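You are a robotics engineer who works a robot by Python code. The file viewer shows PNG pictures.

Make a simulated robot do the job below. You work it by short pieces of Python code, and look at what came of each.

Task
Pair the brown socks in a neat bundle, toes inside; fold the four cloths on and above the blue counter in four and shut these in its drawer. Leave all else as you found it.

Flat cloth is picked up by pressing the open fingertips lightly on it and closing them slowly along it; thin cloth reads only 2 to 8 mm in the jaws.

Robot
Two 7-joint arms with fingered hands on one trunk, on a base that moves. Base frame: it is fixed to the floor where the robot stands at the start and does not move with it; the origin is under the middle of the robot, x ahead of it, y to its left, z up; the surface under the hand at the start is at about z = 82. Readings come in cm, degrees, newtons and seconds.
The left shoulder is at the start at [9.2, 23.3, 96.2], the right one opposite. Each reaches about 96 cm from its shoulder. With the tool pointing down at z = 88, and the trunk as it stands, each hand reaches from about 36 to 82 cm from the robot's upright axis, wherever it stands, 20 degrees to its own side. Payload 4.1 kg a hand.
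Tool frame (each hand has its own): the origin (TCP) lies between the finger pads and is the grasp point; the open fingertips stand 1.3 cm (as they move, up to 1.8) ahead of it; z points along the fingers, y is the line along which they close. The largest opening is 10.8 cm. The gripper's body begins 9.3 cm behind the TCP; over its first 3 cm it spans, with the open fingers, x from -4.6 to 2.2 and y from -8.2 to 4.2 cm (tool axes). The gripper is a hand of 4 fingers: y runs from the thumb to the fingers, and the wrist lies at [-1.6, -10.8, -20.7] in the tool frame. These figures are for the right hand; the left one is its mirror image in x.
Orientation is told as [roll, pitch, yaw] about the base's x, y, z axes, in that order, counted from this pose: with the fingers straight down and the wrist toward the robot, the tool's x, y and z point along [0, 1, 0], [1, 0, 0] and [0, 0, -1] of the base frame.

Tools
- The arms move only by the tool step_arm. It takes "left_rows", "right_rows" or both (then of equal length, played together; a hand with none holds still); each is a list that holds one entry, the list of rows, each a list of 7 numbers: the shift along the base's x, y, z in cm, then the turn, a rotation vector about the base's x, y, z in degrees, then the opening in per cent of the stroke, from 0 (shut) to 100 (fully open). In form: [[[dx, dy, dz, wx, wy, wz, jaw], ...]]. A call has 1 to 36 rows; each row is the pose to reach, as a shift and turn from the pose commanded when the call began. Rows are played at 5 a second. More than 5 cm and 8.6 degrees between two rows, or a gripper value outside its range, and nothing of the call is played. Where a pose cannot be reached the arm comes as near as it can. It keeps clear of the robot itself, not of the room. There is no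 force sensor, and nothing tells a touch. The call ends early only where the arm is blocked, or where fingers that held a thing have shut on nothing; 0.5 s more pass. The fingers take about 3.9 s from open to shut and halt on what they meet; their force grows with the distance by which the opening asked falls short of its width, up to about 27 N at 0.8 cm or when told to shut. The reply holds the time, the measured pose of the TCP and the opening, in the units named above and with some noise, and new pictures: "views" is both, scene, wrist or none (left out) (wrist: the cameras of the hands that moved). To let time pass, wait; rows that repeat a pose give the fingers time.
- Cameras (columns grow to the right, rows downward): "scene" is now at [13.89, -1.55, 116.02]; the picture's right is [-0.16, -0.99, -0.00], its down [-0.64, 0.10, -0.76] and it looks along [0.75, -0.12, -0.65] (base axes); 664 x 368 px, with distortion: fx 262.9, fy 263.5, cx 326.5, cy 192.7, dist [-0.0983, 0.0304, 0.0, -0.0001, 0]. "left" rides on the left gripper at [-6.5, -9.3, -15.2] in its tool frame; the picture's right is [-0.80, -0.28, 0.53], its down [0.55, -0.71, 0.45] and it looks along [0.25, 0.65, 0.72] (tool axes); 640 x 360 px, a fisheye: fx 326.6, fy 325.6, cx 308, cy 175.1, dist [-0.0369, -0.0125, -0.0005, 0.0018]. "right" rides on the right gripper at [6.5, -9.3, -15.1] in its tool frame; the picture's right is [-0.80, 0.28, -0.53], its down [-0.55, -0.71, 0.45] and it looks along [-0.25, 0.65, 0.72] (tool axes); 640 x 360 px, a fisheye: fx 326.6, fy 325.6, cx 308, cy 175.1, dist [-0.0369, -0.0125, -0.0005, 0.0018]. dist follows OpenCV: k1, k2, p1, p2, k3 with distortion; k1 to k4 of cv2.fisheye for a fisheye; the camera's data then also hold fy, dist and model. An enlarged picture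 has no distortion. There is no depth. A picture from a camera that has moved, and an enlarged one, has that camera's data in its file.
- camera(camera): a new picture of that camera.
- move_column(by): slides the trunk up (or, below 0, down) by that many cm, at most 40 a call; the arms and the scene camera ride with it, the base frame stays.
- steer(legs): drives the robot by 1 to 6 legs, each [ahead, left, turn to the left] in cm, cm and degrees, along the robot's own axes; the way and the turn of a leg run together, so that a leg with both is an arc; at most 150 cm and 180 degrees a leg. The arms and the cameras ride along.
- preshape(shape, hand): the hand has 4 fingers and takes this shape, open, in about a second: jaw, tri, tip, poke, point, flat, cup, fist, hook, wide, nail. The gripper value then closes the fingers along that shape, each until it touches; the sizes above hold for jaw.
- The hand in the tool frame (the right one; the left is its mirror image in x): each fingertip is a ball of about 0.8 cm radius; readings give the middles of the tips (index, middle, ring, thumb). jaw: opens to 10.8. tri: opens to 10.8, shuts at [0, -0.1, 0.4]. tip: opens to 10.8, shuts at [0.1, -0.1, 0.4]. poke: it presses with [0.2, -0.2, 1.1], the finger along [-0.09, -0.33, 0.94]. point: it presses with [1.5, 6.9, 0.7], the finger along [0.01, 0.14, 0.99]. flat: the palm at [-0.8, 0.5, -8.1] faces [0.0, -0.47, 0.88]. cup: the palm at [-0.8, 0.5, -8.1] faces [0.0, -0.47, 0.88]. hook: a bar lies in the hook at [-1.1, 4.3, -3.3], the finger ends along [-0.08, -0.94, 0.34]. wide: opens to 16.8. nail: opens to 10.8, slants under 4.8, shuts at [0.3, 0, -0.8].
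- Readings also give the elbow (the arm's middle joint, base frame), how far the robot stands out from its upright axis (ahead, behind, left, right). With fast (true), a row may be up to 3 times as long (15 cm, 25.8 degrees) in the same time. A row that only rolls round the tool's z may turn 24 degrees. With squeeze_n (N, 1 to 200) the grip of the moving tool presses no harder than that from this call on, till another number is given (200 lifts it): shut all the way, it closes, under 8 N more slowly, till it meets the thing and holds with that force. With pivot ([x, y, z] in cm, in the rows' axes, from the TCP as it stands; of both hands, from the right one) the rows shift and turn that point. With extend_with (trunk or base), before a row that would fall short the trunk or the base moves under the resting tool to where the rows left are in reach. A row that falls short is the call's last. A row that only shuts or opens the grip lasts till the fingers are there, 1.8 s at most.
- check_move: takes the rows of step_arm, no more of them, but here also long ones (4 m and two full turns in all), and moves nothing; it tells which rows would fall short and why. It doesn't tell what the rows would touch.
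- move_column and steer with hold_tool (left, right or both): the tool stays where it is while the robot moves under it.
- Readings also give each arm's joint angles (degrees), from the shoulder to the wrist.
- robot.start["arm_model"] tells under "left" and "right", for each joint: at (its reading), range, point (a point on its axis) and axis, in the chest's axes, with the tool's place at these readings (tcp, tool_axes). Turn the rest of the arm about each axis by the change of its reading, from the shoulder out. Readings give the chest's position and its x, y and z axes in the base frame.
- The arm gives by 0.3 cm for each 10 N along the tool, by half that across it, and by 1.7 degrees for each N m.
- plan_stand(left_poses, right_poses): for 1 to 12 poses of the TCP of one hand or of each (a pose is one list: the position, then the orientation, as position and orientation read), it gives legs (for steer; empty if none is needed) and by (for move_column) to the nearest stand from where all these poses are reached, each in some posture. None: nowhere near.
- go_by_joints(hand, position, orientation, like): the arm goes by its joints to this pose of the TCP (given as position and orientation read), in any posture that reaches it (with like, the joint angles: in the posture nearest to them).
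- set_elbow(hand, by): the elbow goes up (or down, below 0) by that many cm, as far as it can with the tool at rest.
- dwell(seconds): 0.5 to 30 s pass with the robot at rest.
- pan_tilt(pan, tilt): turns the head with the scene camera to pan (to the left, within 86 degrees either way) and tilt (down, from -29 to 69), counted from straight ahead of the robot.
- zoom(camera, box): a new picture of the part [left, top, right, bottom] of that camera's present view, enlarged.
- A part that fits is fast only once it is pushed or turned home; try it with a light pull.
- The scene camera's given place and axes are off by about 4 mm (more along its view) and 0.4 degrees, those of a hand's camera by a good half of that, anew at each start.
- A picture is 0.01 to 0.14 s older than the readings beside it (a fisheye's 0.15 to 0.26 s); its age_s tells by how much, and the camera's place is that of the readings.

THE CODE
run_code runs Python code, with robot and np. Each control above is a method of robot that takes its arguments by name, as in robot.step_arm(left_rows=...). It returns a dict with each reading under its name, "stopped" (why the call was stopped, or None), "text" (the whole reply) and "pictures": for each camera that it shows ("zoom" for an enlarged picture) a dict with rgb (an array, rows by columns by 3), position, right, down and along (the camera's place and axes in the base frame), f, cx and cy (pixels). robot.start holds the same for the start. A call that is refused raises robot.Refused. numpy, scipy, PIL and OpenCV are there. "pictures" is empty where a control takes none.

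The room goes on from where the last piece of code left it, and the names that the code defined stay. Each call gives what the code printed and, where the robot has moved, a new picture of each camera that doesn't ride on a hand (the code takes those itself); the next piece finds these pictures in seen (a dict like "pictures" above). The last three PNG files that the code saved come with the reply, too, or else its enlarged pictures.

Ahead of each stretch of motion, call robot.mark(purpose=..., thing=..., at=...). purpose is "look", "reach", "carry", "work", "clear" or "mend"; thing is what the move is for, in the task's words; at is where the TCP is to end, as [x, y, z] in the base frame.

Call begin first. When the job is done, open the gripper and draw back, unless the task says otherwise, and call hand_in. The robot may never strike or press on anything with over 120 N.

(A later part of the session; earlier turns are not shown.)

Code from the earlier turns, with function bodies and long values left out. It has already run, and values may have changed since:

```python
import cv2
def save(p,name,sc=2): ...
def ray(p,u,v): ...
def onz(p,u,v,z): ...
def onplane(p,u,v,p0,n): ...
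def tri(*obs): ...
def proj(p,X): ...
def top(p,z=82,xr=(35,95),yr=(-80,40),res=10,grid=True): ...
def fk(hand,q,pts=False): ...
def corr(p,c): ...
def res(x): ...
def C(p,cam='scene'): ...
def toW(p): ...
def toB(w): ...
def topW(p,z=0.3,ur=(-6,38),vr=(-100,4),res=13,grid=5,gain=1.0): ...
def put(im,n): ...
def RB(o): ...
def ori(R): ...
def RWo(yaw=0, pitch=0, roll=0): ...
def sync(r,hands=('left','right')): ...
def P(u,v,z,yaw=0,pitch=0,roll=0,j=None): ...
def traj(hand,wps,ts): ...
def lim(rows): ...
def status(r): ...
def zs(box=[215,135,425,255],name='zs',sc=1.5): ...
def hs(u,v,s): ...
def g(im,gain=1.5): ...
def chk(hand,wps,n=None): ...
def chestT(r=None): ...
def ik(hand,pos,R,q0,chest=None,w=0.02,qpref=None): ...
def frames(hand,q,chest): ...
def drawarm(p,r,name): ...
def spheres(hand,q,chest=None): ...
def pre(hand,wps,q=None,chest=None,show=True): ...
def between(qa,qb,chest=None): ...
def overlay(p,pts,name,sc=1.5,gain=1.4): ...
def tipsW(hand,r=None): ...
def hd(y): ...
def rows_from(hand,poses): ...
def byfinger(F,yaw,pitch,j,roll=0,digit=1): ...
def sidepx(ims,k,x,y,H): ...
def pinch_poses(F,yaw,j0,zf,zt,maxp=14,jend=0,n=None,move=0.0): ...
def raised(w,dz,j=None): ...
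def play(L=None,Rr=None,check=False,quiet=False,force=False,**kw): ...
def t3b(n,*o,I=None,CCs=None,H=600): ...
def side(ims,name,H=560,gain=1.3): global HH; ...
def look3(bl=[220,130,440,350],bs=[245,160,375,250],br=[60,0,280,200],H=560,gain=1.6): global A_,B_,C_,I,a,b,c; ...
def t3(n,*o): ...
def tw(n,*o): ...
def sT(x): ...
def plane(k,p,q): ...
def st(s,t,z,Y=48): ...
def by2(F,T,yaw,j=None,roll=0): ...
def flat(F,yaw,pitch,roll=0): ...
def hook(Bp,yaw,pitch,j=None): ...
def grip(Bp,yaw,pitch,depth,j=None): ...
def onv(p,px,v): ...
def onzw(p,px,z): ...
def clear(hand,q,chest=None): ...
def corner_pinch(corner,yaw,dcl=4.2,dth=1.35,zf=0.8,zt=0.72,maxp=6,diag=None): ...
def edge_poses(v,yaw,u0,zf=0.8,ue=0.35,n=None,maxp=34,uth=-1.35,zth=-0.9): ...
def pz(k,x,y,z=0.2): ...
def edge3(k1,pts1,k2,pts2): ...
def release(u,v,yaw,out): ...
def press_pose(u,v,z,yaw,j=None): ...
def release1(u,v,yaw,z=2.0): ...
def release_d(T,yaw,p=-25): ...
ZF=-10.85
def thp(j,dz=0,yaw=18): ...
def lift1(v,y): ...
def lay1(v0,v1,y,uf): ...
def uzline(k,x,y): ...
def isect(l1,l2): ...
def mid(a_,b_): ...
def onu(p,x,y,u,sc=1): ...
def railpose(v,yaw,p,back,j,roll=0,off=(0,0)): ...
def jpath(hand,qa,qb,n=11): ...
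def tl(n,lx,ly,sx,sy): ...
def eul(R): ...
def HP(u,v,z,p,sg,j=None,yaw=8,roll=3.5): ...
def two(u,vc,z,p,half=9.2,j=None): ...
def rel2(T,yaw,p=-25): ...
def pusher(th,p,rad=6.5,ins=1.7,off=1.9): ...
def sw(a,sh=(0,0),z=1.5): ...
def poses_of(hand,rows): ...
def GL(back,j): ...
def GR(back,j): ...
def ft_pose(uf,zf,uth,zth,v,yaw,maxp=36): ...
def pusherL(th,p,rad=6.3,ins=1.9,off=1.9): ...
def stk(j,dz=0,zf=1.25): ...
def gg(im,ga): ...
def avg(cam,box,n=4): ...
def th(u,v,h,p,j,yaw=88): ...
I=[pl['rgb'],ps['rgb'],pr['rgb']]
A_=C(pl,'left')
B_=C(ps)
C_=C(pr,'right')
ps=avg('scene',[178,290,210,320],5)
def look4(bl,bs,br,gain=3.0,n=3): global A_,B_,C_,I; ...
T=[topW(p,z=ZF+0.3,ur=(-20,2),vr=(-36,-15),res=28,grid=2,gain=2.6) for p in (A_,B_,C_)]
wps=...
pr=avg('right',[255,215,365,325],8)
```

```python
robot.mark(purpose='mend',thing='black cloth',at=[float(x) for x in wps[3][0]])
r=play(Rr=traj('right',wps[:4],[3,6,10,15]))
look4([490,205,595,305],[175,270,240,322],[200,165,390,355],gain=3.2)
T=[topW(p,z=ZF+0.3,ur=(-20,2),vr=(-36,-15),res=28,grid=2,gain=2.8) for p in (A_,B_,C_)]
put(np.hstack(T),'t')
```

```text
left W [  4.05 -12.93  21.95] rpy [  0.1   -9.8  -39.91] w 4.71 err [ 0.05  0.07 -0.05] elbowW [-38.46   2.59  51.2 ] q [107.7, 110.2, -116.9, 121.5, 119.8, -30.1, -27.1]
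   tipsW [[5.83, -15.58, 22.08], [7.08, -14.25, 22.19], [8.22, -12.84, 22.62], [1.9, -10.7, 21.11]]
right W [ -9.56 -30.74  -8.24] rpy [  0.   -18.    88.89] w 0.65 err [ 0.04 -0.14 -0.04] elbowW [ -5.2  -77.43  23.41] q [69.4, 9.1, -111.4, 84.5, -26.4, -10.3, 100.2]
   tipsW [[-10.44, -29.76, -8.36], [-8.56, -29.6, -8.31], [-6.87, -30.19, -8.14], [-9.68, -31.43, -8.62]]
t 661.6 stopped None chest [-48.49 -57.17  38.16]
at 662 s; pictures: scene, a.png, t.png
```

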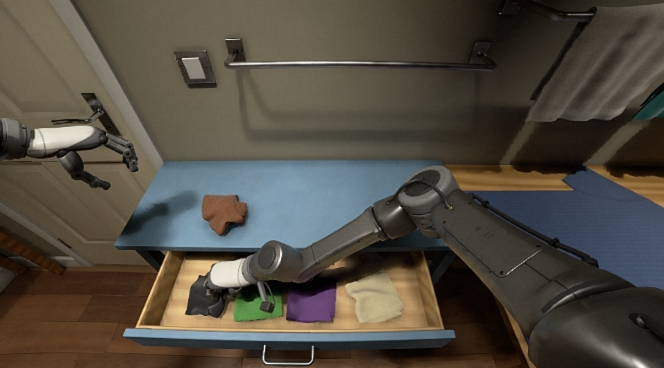

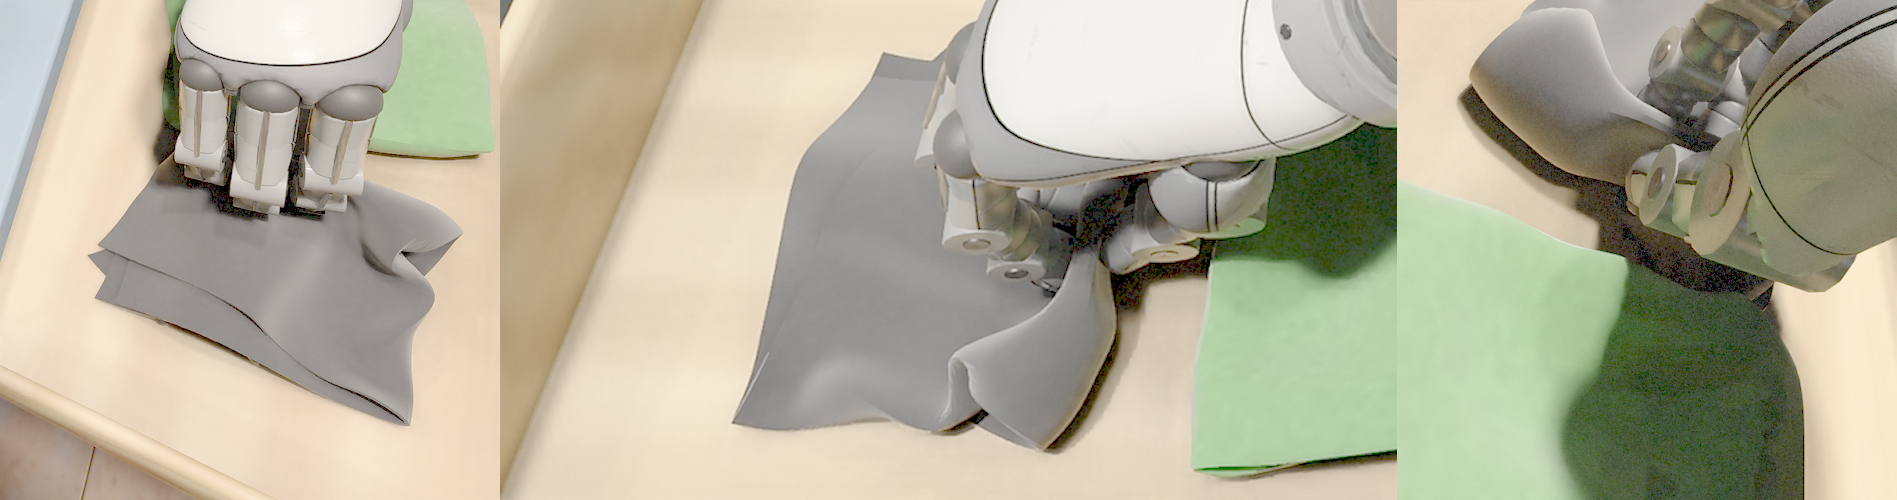

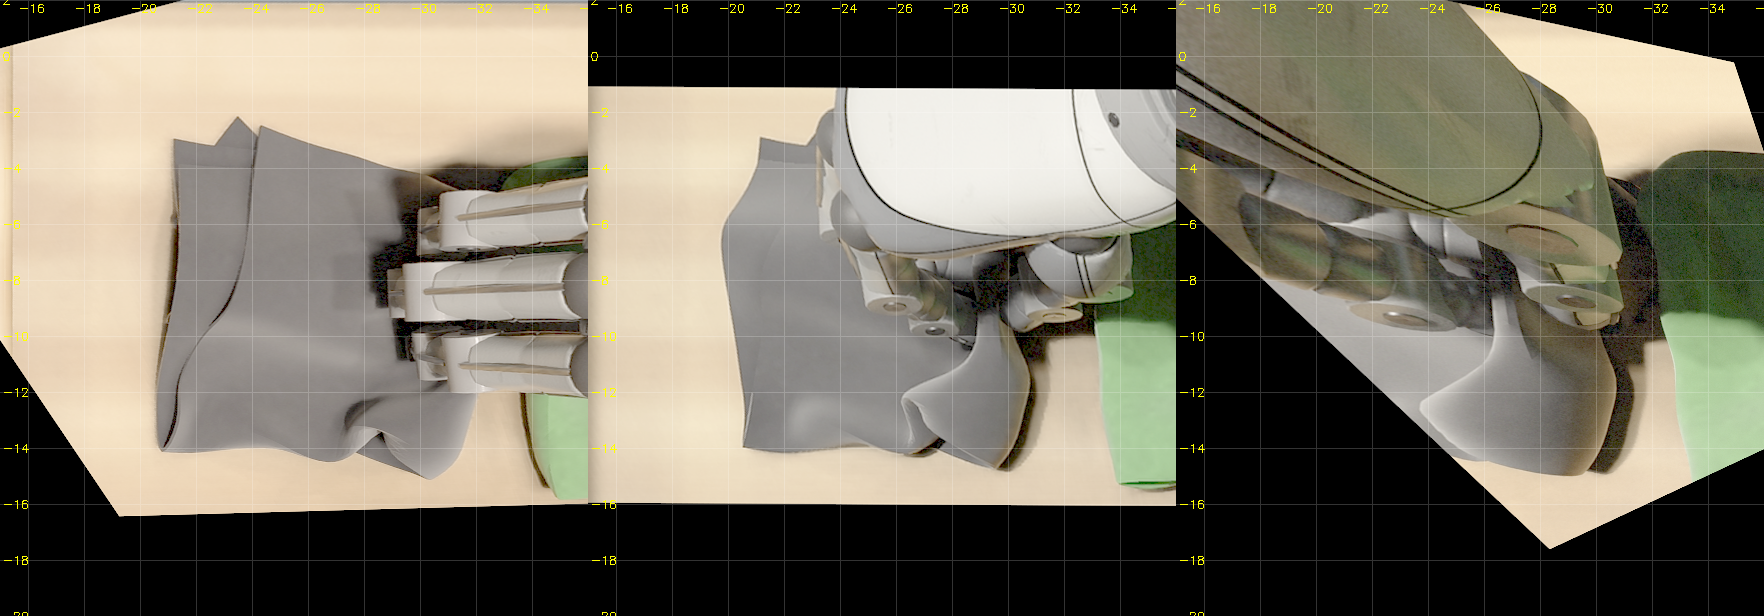

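```python
wps=[P(-11.4,-31.2,-8.5,95,-19),P(-12.7,-31.5,-9.0,101,-20)]
Q=pre('right',wps)
robot.mark(purpose='mend',thing='black cloth',at=[float(x) for x in wps[-1][0]])
r=play(Rr=traj('right',wps,[3,6]))
look4([495,200,605,305],[175,275,240,327],[200,165,390,355],gain=3.2)
T=[topW(p,z=ZF+0.3,ur=(-20,2),vr=(-36,-15),res=28,grid=2,gain=2.8) for p in (A_,B_,C_)]
put(np.hstack(T),'t')
```

```text
r [  66   10 -109   83  -30   -3   97] 0.0 {'top': (2.6, 'wrist'), 'dfront': (3.4, 'cam'), 'dfloor': (3.7, 'thumb')}
r [  64   10 -107   82  -29    3   90] 0.0 {'top': (2.3, 'wrist'), 'dfront': (2.9, 'cam'), 'dfloor': (3.2, 'thumb')}
left W [  4.05 -12.93  21.95] rpy [  0.1   -9.8  -39.91] w 4.71 err [ 0.05  0.07 -0.05] elbowW [-38.46   2.59  51.2 ] q [107.7, 110.2, -116.9, 121.5, 119.8, -30.1, -27.2]
   tipsW [[5.83, -15.58, 22.08], [7.08, -14.25, 22.19], [8.22, -12.84, 22.62], [1.9, -10.7, 21.11]]
right W [-12.66 -31.6   -9.1 ] rpy [  0.2  -20.   100.79] w 0.65 err [ 0.04 -0.1  -0.1 ] elbowW [ -6.65 -79.04  20.4 ] q [63.8, 10.2, -107.0, 81.9, -31.4, 3.2, 92.3]
   tipsW [[-13.73, -30.82, -9.18], [-11.92, -30.27, -9.13], [-10.14, -30.51, -8.99], [-12.63, -32.29, -9.51]]
t 663.3 stopped None chest [-48.5  -57.18  38.16]
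at 663 s; pictures: scene, a.png, t.png
```

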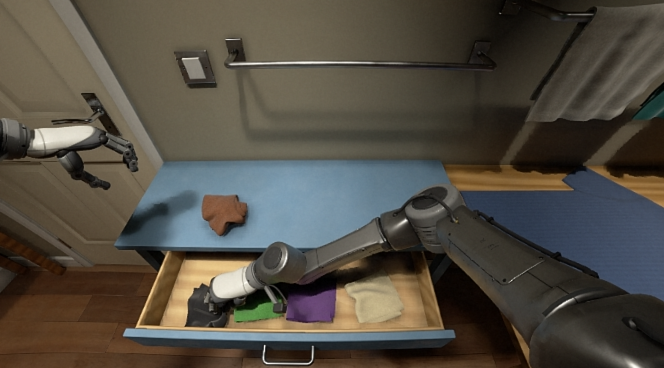

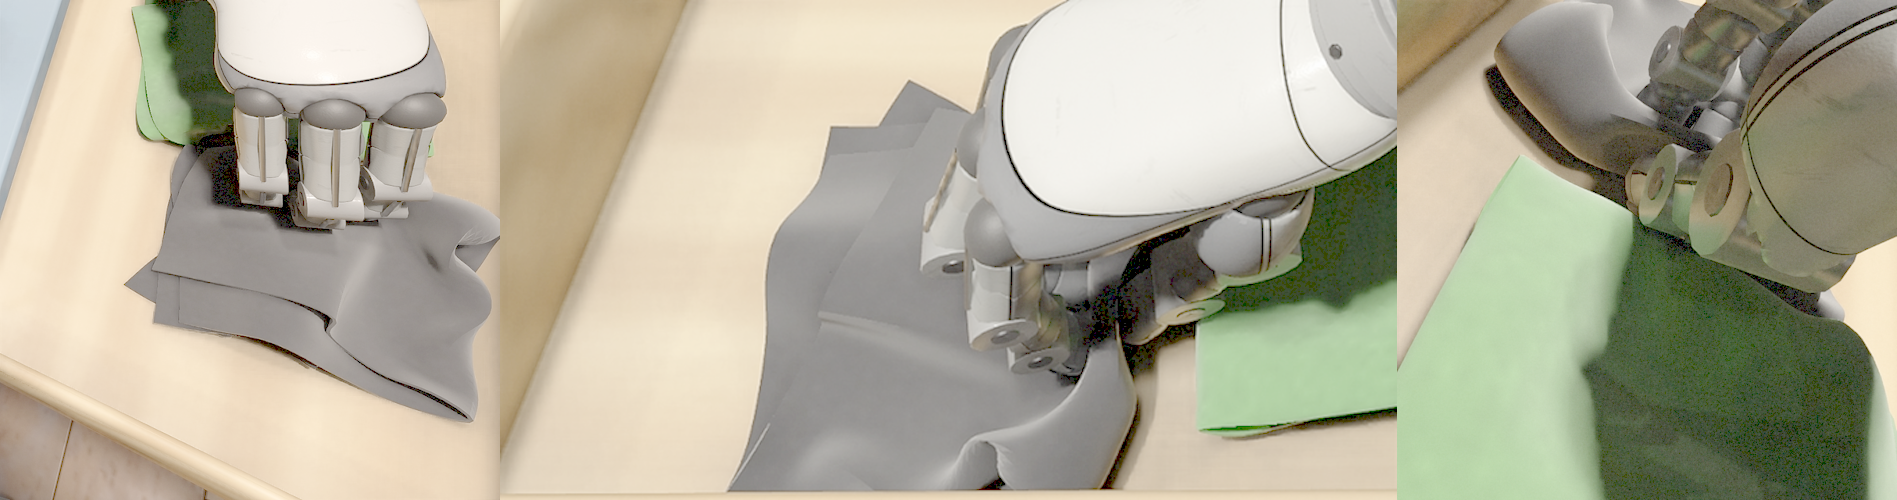

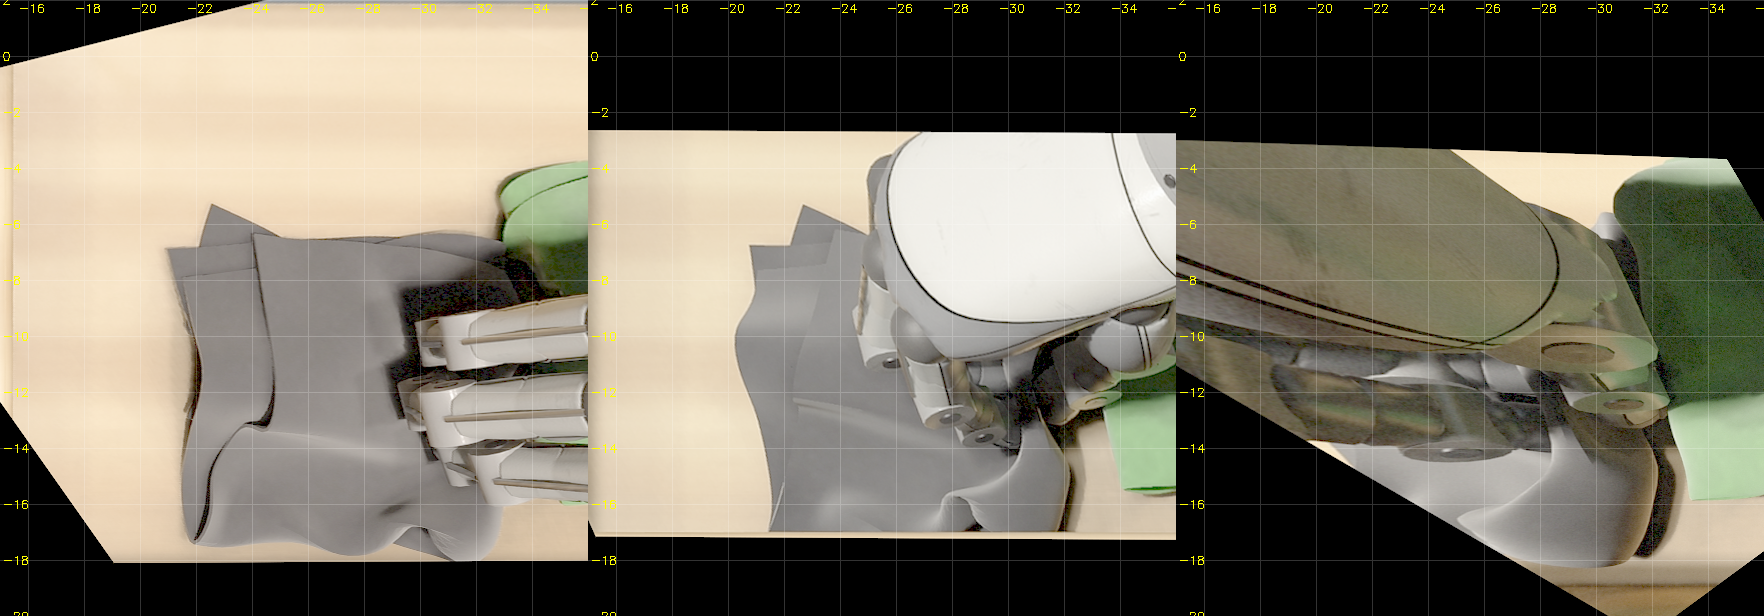

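```python
T=np.array([-12.63,-32.2,-9.5]);d=np.r_[hd(101),0]
wps=[byfinger(T-d*0.8+[0,0,0.2],101,-19,12,digit=-1),byfinger(T-d*2.6+[0,0,1.2],100,-15,27,digit=-1),byfinger(T-d*3.6+[0,0,5],96,-13,34,digit=-1),P(-12,-35,3,88,-12,0,36)]
pre('right',wps)
robot.mark(purpose='clear',thing='black cloth',at=[float(x) for x in wps[-1][0]])
r=play(Rr=traj('right',wps,[3,7,10,13]),squeeze_n=200)
look4([495,200,605,305],[175,275,240,330],[170,190,340,360],gain=2.8)
T=[topW(p,z=ZF+0.3,ur=(-20,2),vr=(-38,-17),res=28,grid=2,gain=2.6) for p in (A_,B_,C_)]
put(np.hstack(T),'t')
```

```text
r [  66   10 -108   83  -32    3   95] 0.0 {'top': (2.0, 'wrist'), 'dfront': (3.5, 'cam'), 'dfloor': (3.7, 'thumb')}
r [  73   10 -113   86  -31   -1  101] 0.0 {'top': (2.8, 'wrist'), 'dfront': (4.4, 'knuckle'), 'dfloor': (5.1, 'thumb')}
r [  82   11 -116   95  -19  -10   99] 0.0 {'dfront': (5.7, 'thumb')}
r [  90   16 -115  110   -4  -23   95] 0.0 {}
left W [  4.05 -12.97  21.95] rpy [  0.1   -9.8  -39.91] w 4.71 err [ 0.05  0.03 -0.05] elbowW [-38.46   2.59  51.2 ] q [106.3, 110.2, -115.6, 121.5, 119.8, -30.0, -27.2]
   tipsW [[5.84, -15.62, 22.08], [7.09, -14.29, 22.19], [8.23, -12.88, 22.62], [1.9, -10.74, 21.11]]
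right W [-11.92 -35.15   2.95] rpy [  0.3  -12.    87.99] w 3.95 err [ 0.08 -0.15 -0.05] elbowW [ -1.65 -75.93  40.7 ] q [94.9, 14.4, -119.7, 107.6, -17.5, -20.3, 113.5]
   tipsW [[-12.71, -32.4, 3.16], [-10.81, -32.52, 3.11], [-9.11, -32.58, 3.49], [-11.83, -37.72, 2.13]]
t 666.5 stopped None chest [-48.49 -57.2   38.21]
at 667 s; pictures: scene, a.png, t.png
```

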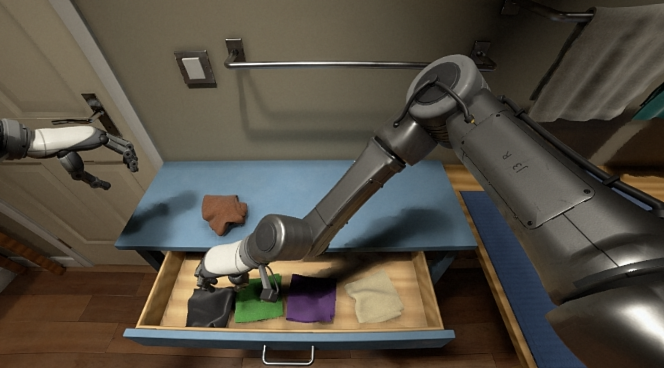

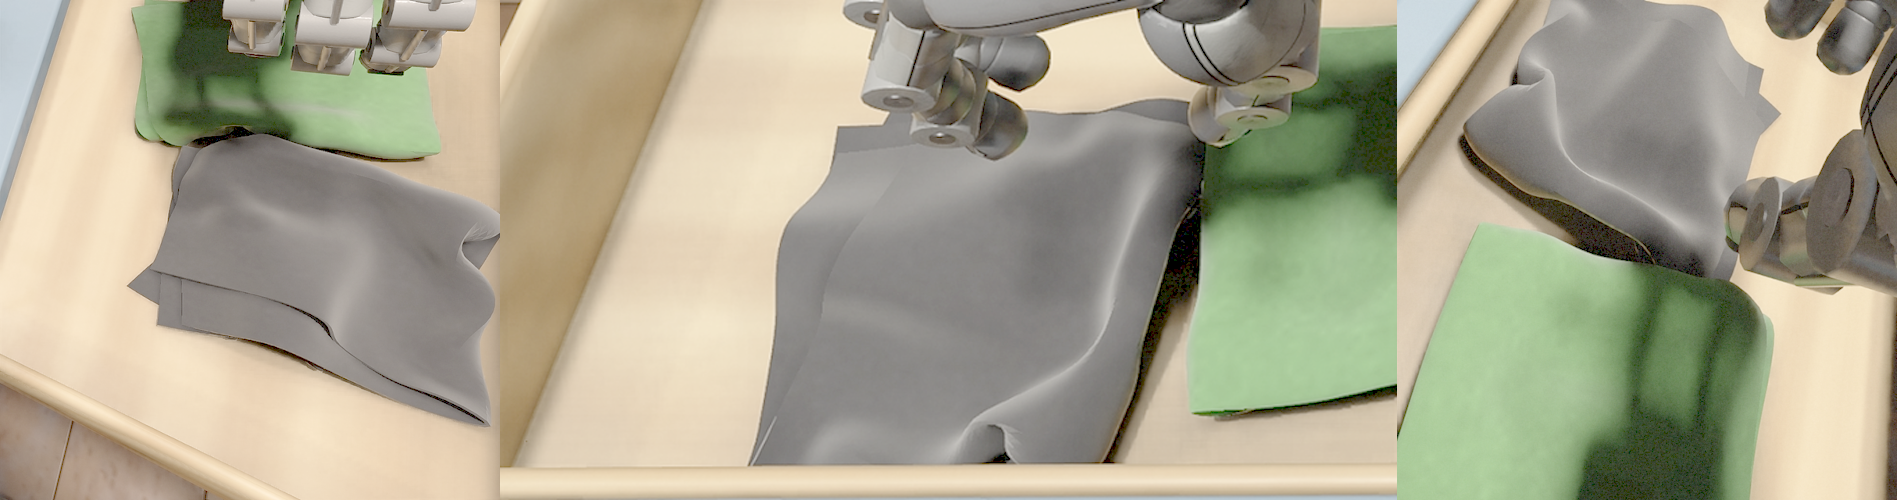

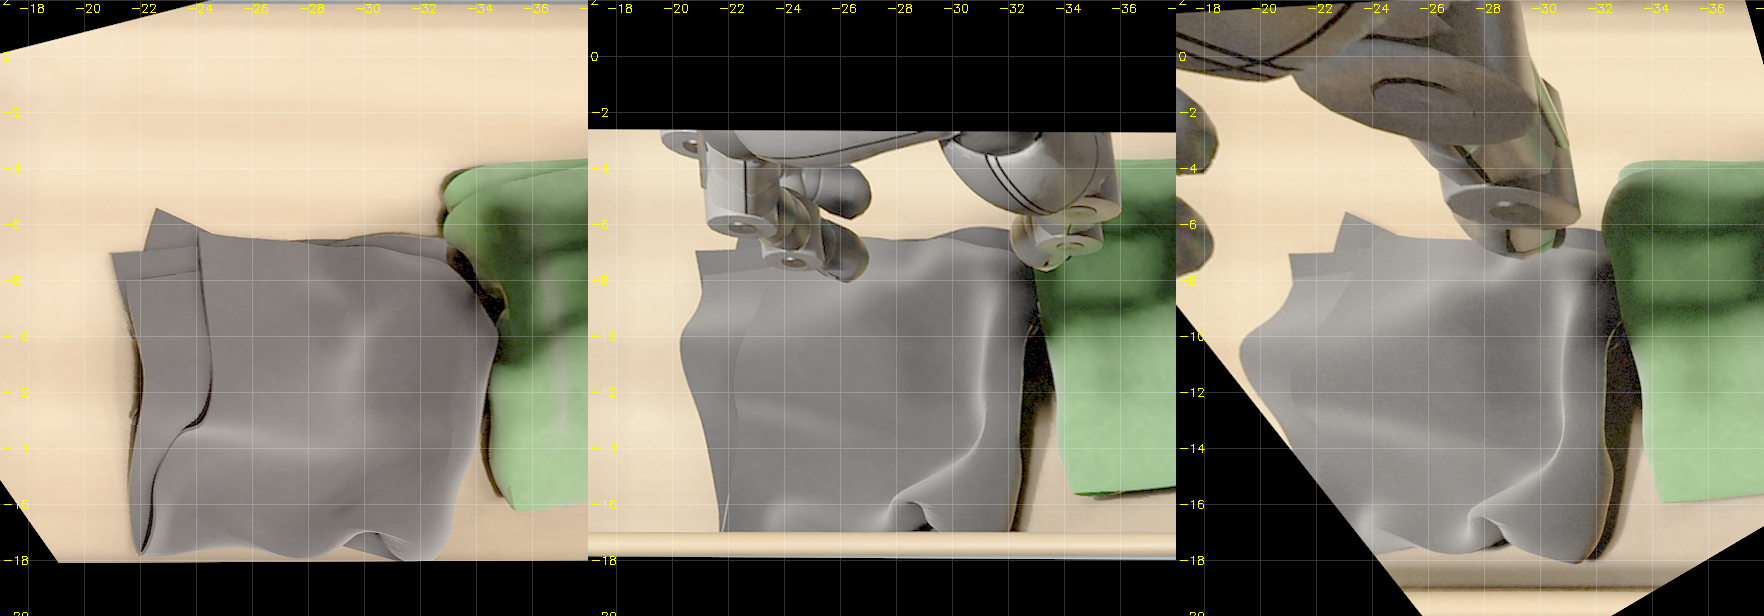

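```python
pl=avg('left',[505,200,615,310],4);pl2=avg('left',[525,255,590,305],4);pr=avg('right',[175,235,285,335],5)
put(np.hstack([gg(cv2.resize(pl['rgb'],(800,800),interpolation=cv2.INTER_CUBIC),2.8),gg(cv2.resize(pl2['rgb'],(800,800),interpolation=cv2.INTER_CUBIC),3.2)]),'z')
put(gg(cv2.resize(pr['rgb'],(800,800),interpolation=cv2.INTER_CUBIC),3.4),'y')
```

```text
at 667 s; pictures: z.png, y.png
```

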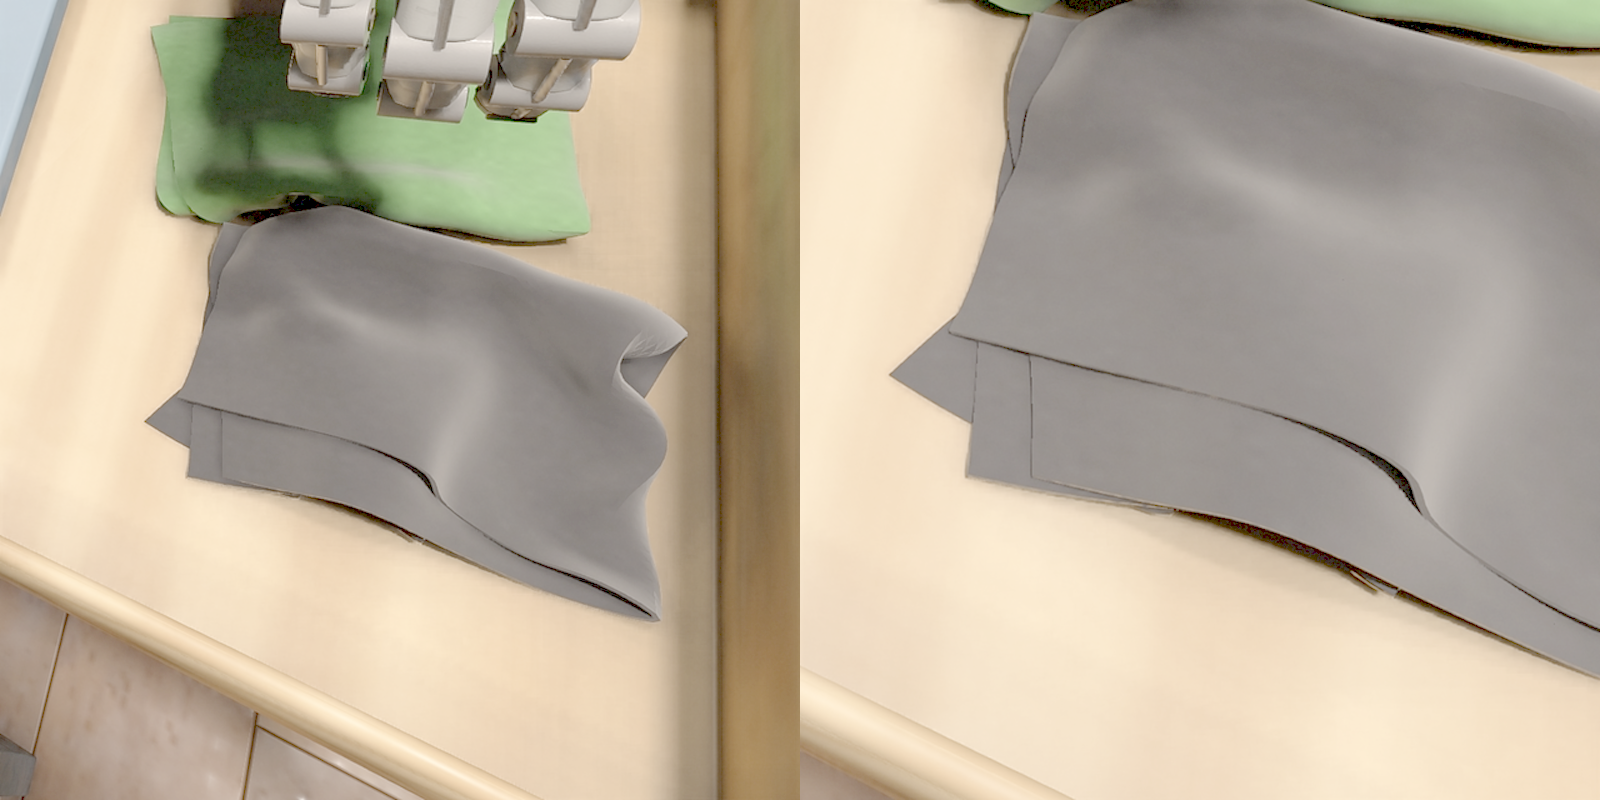

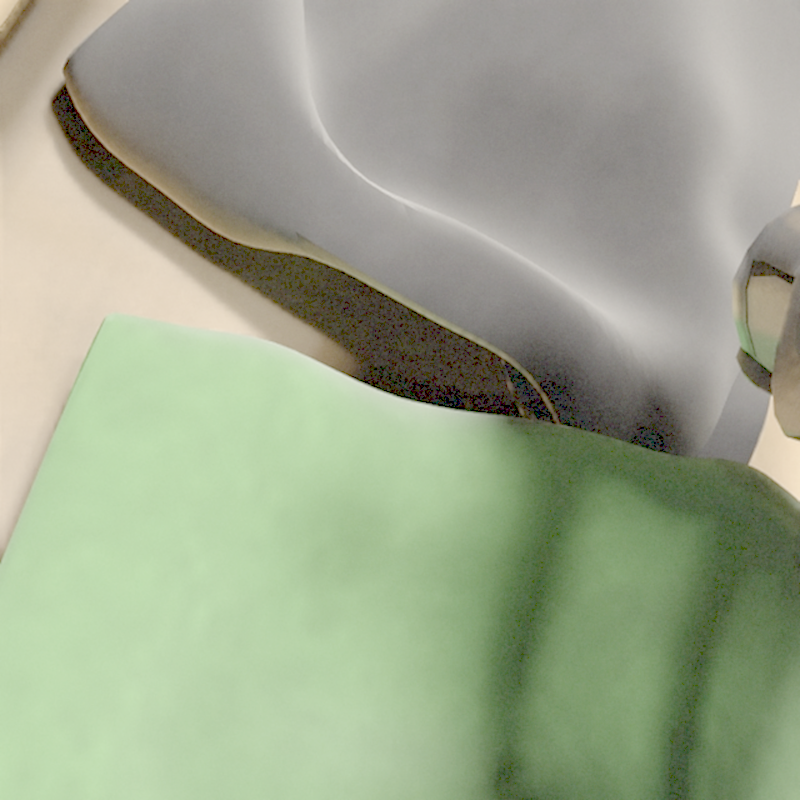

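```python
def fp(u,v,h,j=29,yaw=92,p=-0.6): return byfinger([u,v,ZF+h],yaw,p,j)
wps=[fp(-14.5,-29.3,5.0,33),fp(-14.6,-30.0,2.6,31),fp(-14.6,-31.3,1.4,28),fp(-14.6,-31.4,1.4,28),fp(-13.6,-31.5,4.6,28),fp(-10.6,-31.3,4.4,28),fp(-9.9,-31.3,1.55,28),fp(-9.9,-31.3,1.55,28),fp(-10.5,-32,6,28),P(-12,-38,4,80,-10,0,28)]
Q=pre('right',wps);print(chk('right',wps))
```

```text
r [  94    0 -124   97    4  -17   98] 0.0 {'dfront': (2.9, 'thumb')}
r [  91   -1 -126   95    0  -17   99] 0.0 {'dfront': (2.3, 'knuckle'), 'dfloor': (5.7, 'thumb')}
r [  89    0 -127   94   -2  -17  100] 0.0 {'dfront': (1.9, 'knuckle'), 'dfloor': (4.5, 'thumb')}
r [  89    0 -127   94   -3  -17  100] 0.0 {'dfront': (1.9, 'knuckle'), 'dfloor': (4.5, 'thumb')}
r [  93    2 -125   98    0  -17   99] 0.0 {'dfront': (3.6, 'thumb')}
r [  93    3 -125   93    0  -12   99] 0.0 {'top': (5.9, 'knuckle')}
r [  89    2 -126   88   -2  -10   99] 0.0 {'top': (5.1, 'knuckle'), 'dfloor': (4.7, 'thumb')}
r [  89    2 -126   88   -2  -10   99] 0.0 {'top': (5.1, 'knuckle'), 'dfloor': (4.7, 'thumb')}
r [  95    5 -125   96    1  -12   99] 0.0 {}
r [  98   17 -122  116  -11  -31  114] 0.0 {}
['every row is in reach']
at 667 s; pictures: scene
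```

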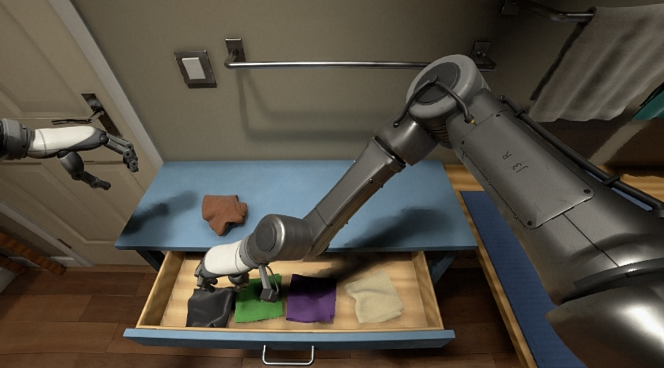

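```python
wps=[fp(-14.5,-29.5,5.0,42),fp(-14.6,-29.9,2.6,40),fp(-14.6,-31.3,1.4,27),fp(-14.6,-31.4,1.35,27),fp(-13.6,-31.6,4.8,27),fp(-11,-31.8,6.5,27)]
robot.mark(purpose='work',thing='black cloth',at=[float(x) for x in wps[3][0]])
r=play(Rr=traj('right',wps,[5,7,11,12,15,18]))
look4([505,200,615,310],[175,275,240,330],[170,150,380,360],gain=2.8)
```

```text
left W [  4.05 -12.94  21.95] rpy [  0.1   -9.8  -39.91] w 4.71 err [ 0.05  0.06 -0.05] elbowW [-38.46   2.59  51.2 ] q [106.3, 110.2, -115.6, 121.6, 119.7, -30.0, -27.0]
   tipsW [[5.83, -15.59, 22.08], [7.08, -14.26, 22.19], [8.22, -12.85, 22.62], [1.89, -10.71, 21.11]]
right W [-10.84 -34.19  -4.  ] rpy [ 0.   -0.8  92.19] w 3.08 err [ 0.08 -0.13 -0.03] elbowW [ -3.1  -69.35  39.8 ] q [97.1, 4.0, -125.9, 95.9, -6.5, -11.5, 107.8]
   tipsW [[-11.71, -31.97, -4.44], [-9.93, -31.85, -4.35], [-8.22, -31.84, -4.0], [-10.66, -36.53, -4.39]]
t 670.7 stopped None chest [-48.48 -57.15  38.21]
at 671 s; pictures: scene, a.png
```

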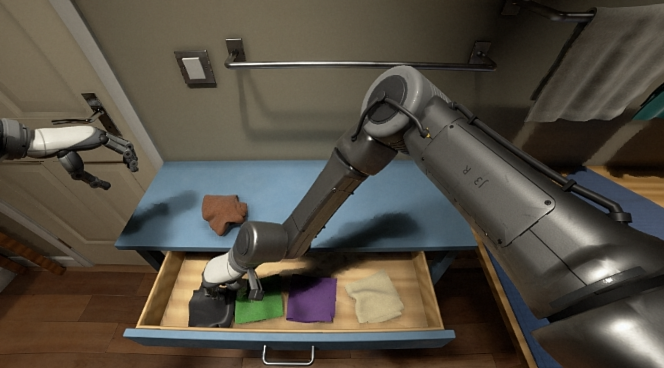

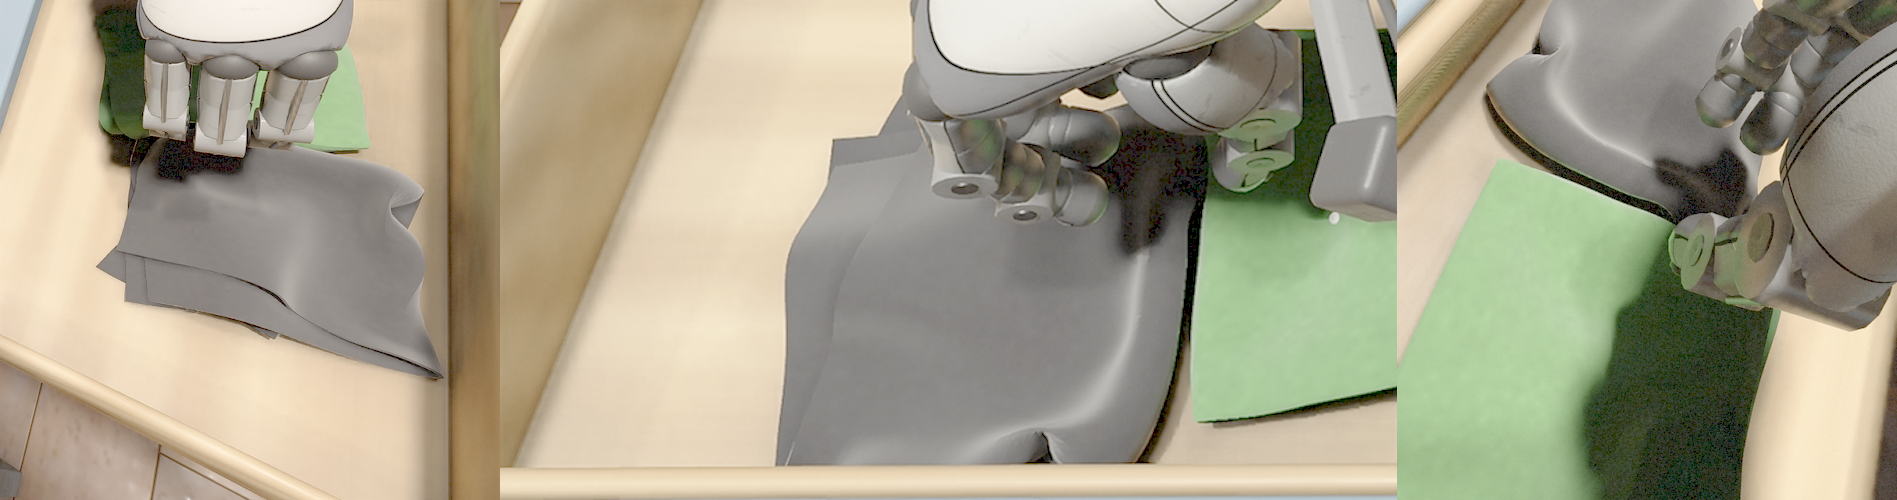

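```python
wps=[fp(-9.9,-31.4,3.2,27),fp(-9.7,-31.4,1.5,27),fp(-9.7,-31.4,1.45,27),fp(-10.3,-31.8,6.5,27),P(-14,-42,7,72,-14,0,20)]
pre('right',wps)
robot.mark(purpose='work',thing='black cloth',at=[float(x) for x in wps[2][0]])
r=play(Rr=traj('right',wps,[3,6,7,10,17]))
look4([500,140,640,310],[175,265,300,335],[100,160,400,360],gain=2.4)
T=[topW(p,z=ZF+0.3,ur=(-20,2),vr=(-50,-17),res=26,grid=2,gain=2.4) for p in (A_,B_)]
put(np.hstack(T),'t')
```

```text
r [  92    2 -127   89   -9   -9  108] 0.0 {'top': (5.1, 'knuckle')}
r [  90    2 -127   86  -10   -8  108] 0.0 {'top': (4.6, 'wrist'), 'dfloor': (4.6, 'thumb')}
r [  90    1 -127   86  -10   -8  108] 0.0 {'top': (4.5, 'wrist'), 'dfloor': (4.6, 'thumb')}
r [  97    4 -126   95   -6  -10  107] 0.0 {}
r [ 101   20 -127  128  -16  -46  124] 0.0 {}
left W [  4.05 -12.97  21.96] rpy [  0.1   -9.8  -39.91] w 4.71 err [ 0.05  0.03 -0.04] elbowW [-38.46   2.59  51.2 ] q [105.4, 110.2, -114.6, 121.5, 120.0, -30.1, -27.3]
   tipsW [[5.84, -15.62, 22.09], [7.09, -14.29, 22.2], [8.23, -12.88, 22.63], [1.9, -10.74, 21.12]]
right W [-13.99 -42.17   7.02] rpy [  0.1  -14.1   71.89] w 2.13 err [ 0.01 -0.17  0.02] elbowW [ -1.59 -79.68  44.3 ] q [98.4, 21.2, -124.4, 129.0, -13.6, -46.9, 118.3]
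   tipsW [[-14.32, -40.41, 7.0], [-12.49, -40.95, 7.09], [-10.93, -41.21, 7.5], [-14.36, -43.0, 6.68]]
t 674.5 stopped None chest [-48.5  -57.25  38.18]
at 674 s; pictures: scene, a.png, t.png
```

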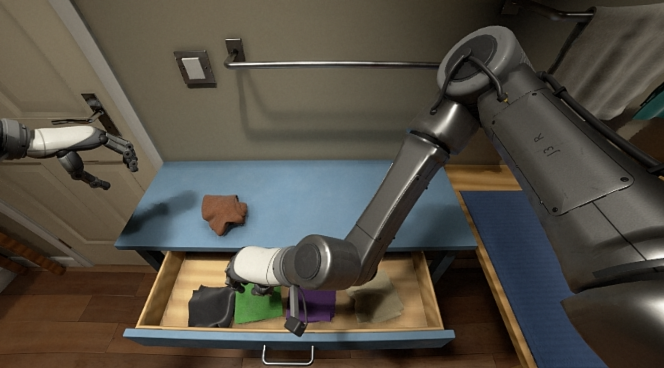

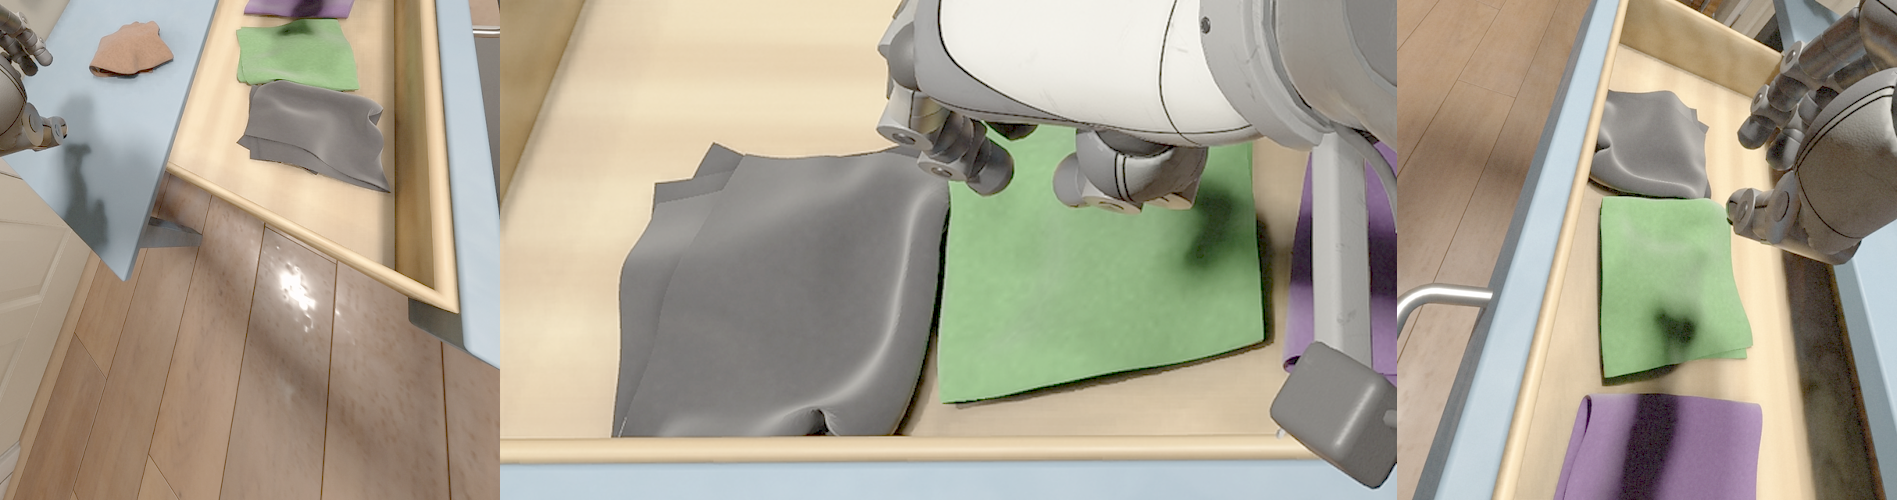

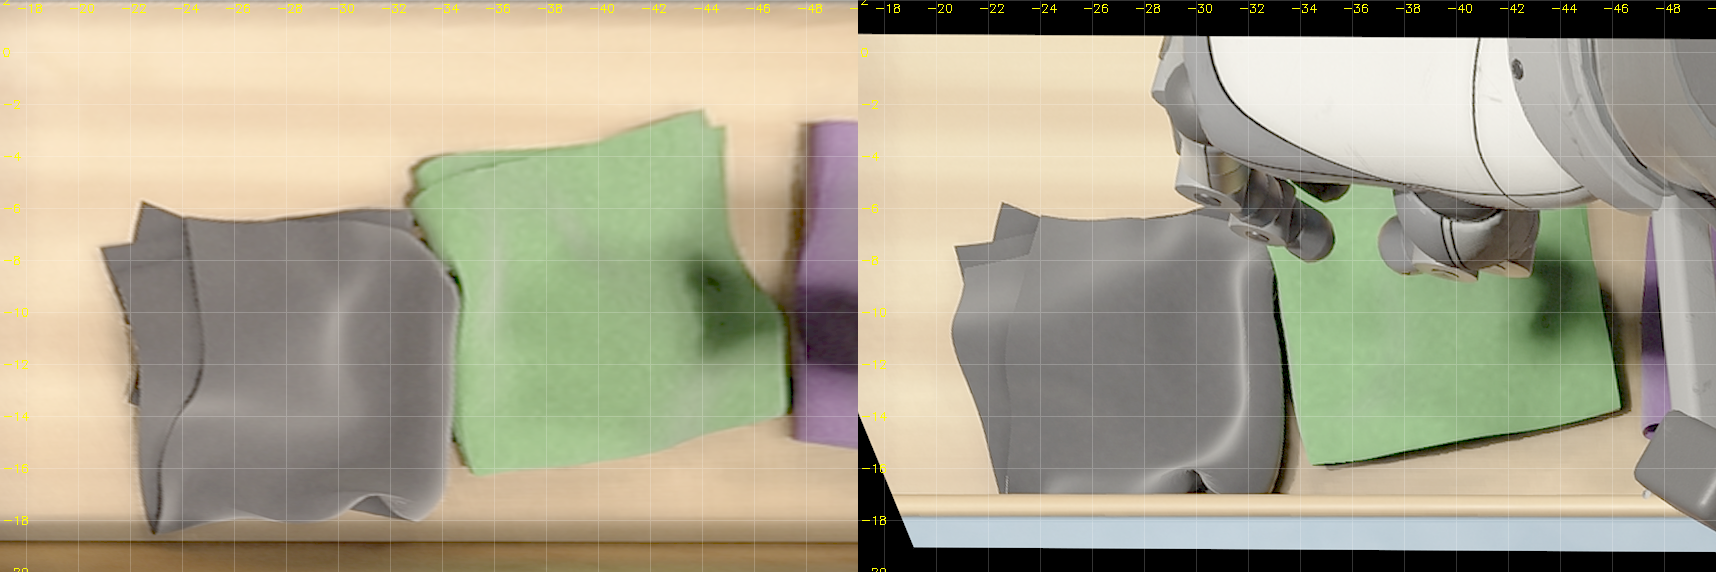

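```python
pl=avg('left',[530,262,590,305],5);pr=avg('right',[150,215,300,360],4);ps=avg('scene',[280,262,420,332],3)
put(np.hstack([gg(cv2.resize(pl['rgb'],(800,800),interpolation=cv2.INTER_CUBIC),3.2),gg(cv2.resize(pr['rgb'],(800,800),interpolation=cv2.INTER_CUBIC),2.0)]),'z')
put(gg(cv2.resize(ps['rgb'],None,fx=2,fy=2,interpolation=cv2.INTER_CUBIC),2.2),'y')
```

```text
at 674 s; pictures: z.png, y.png
```

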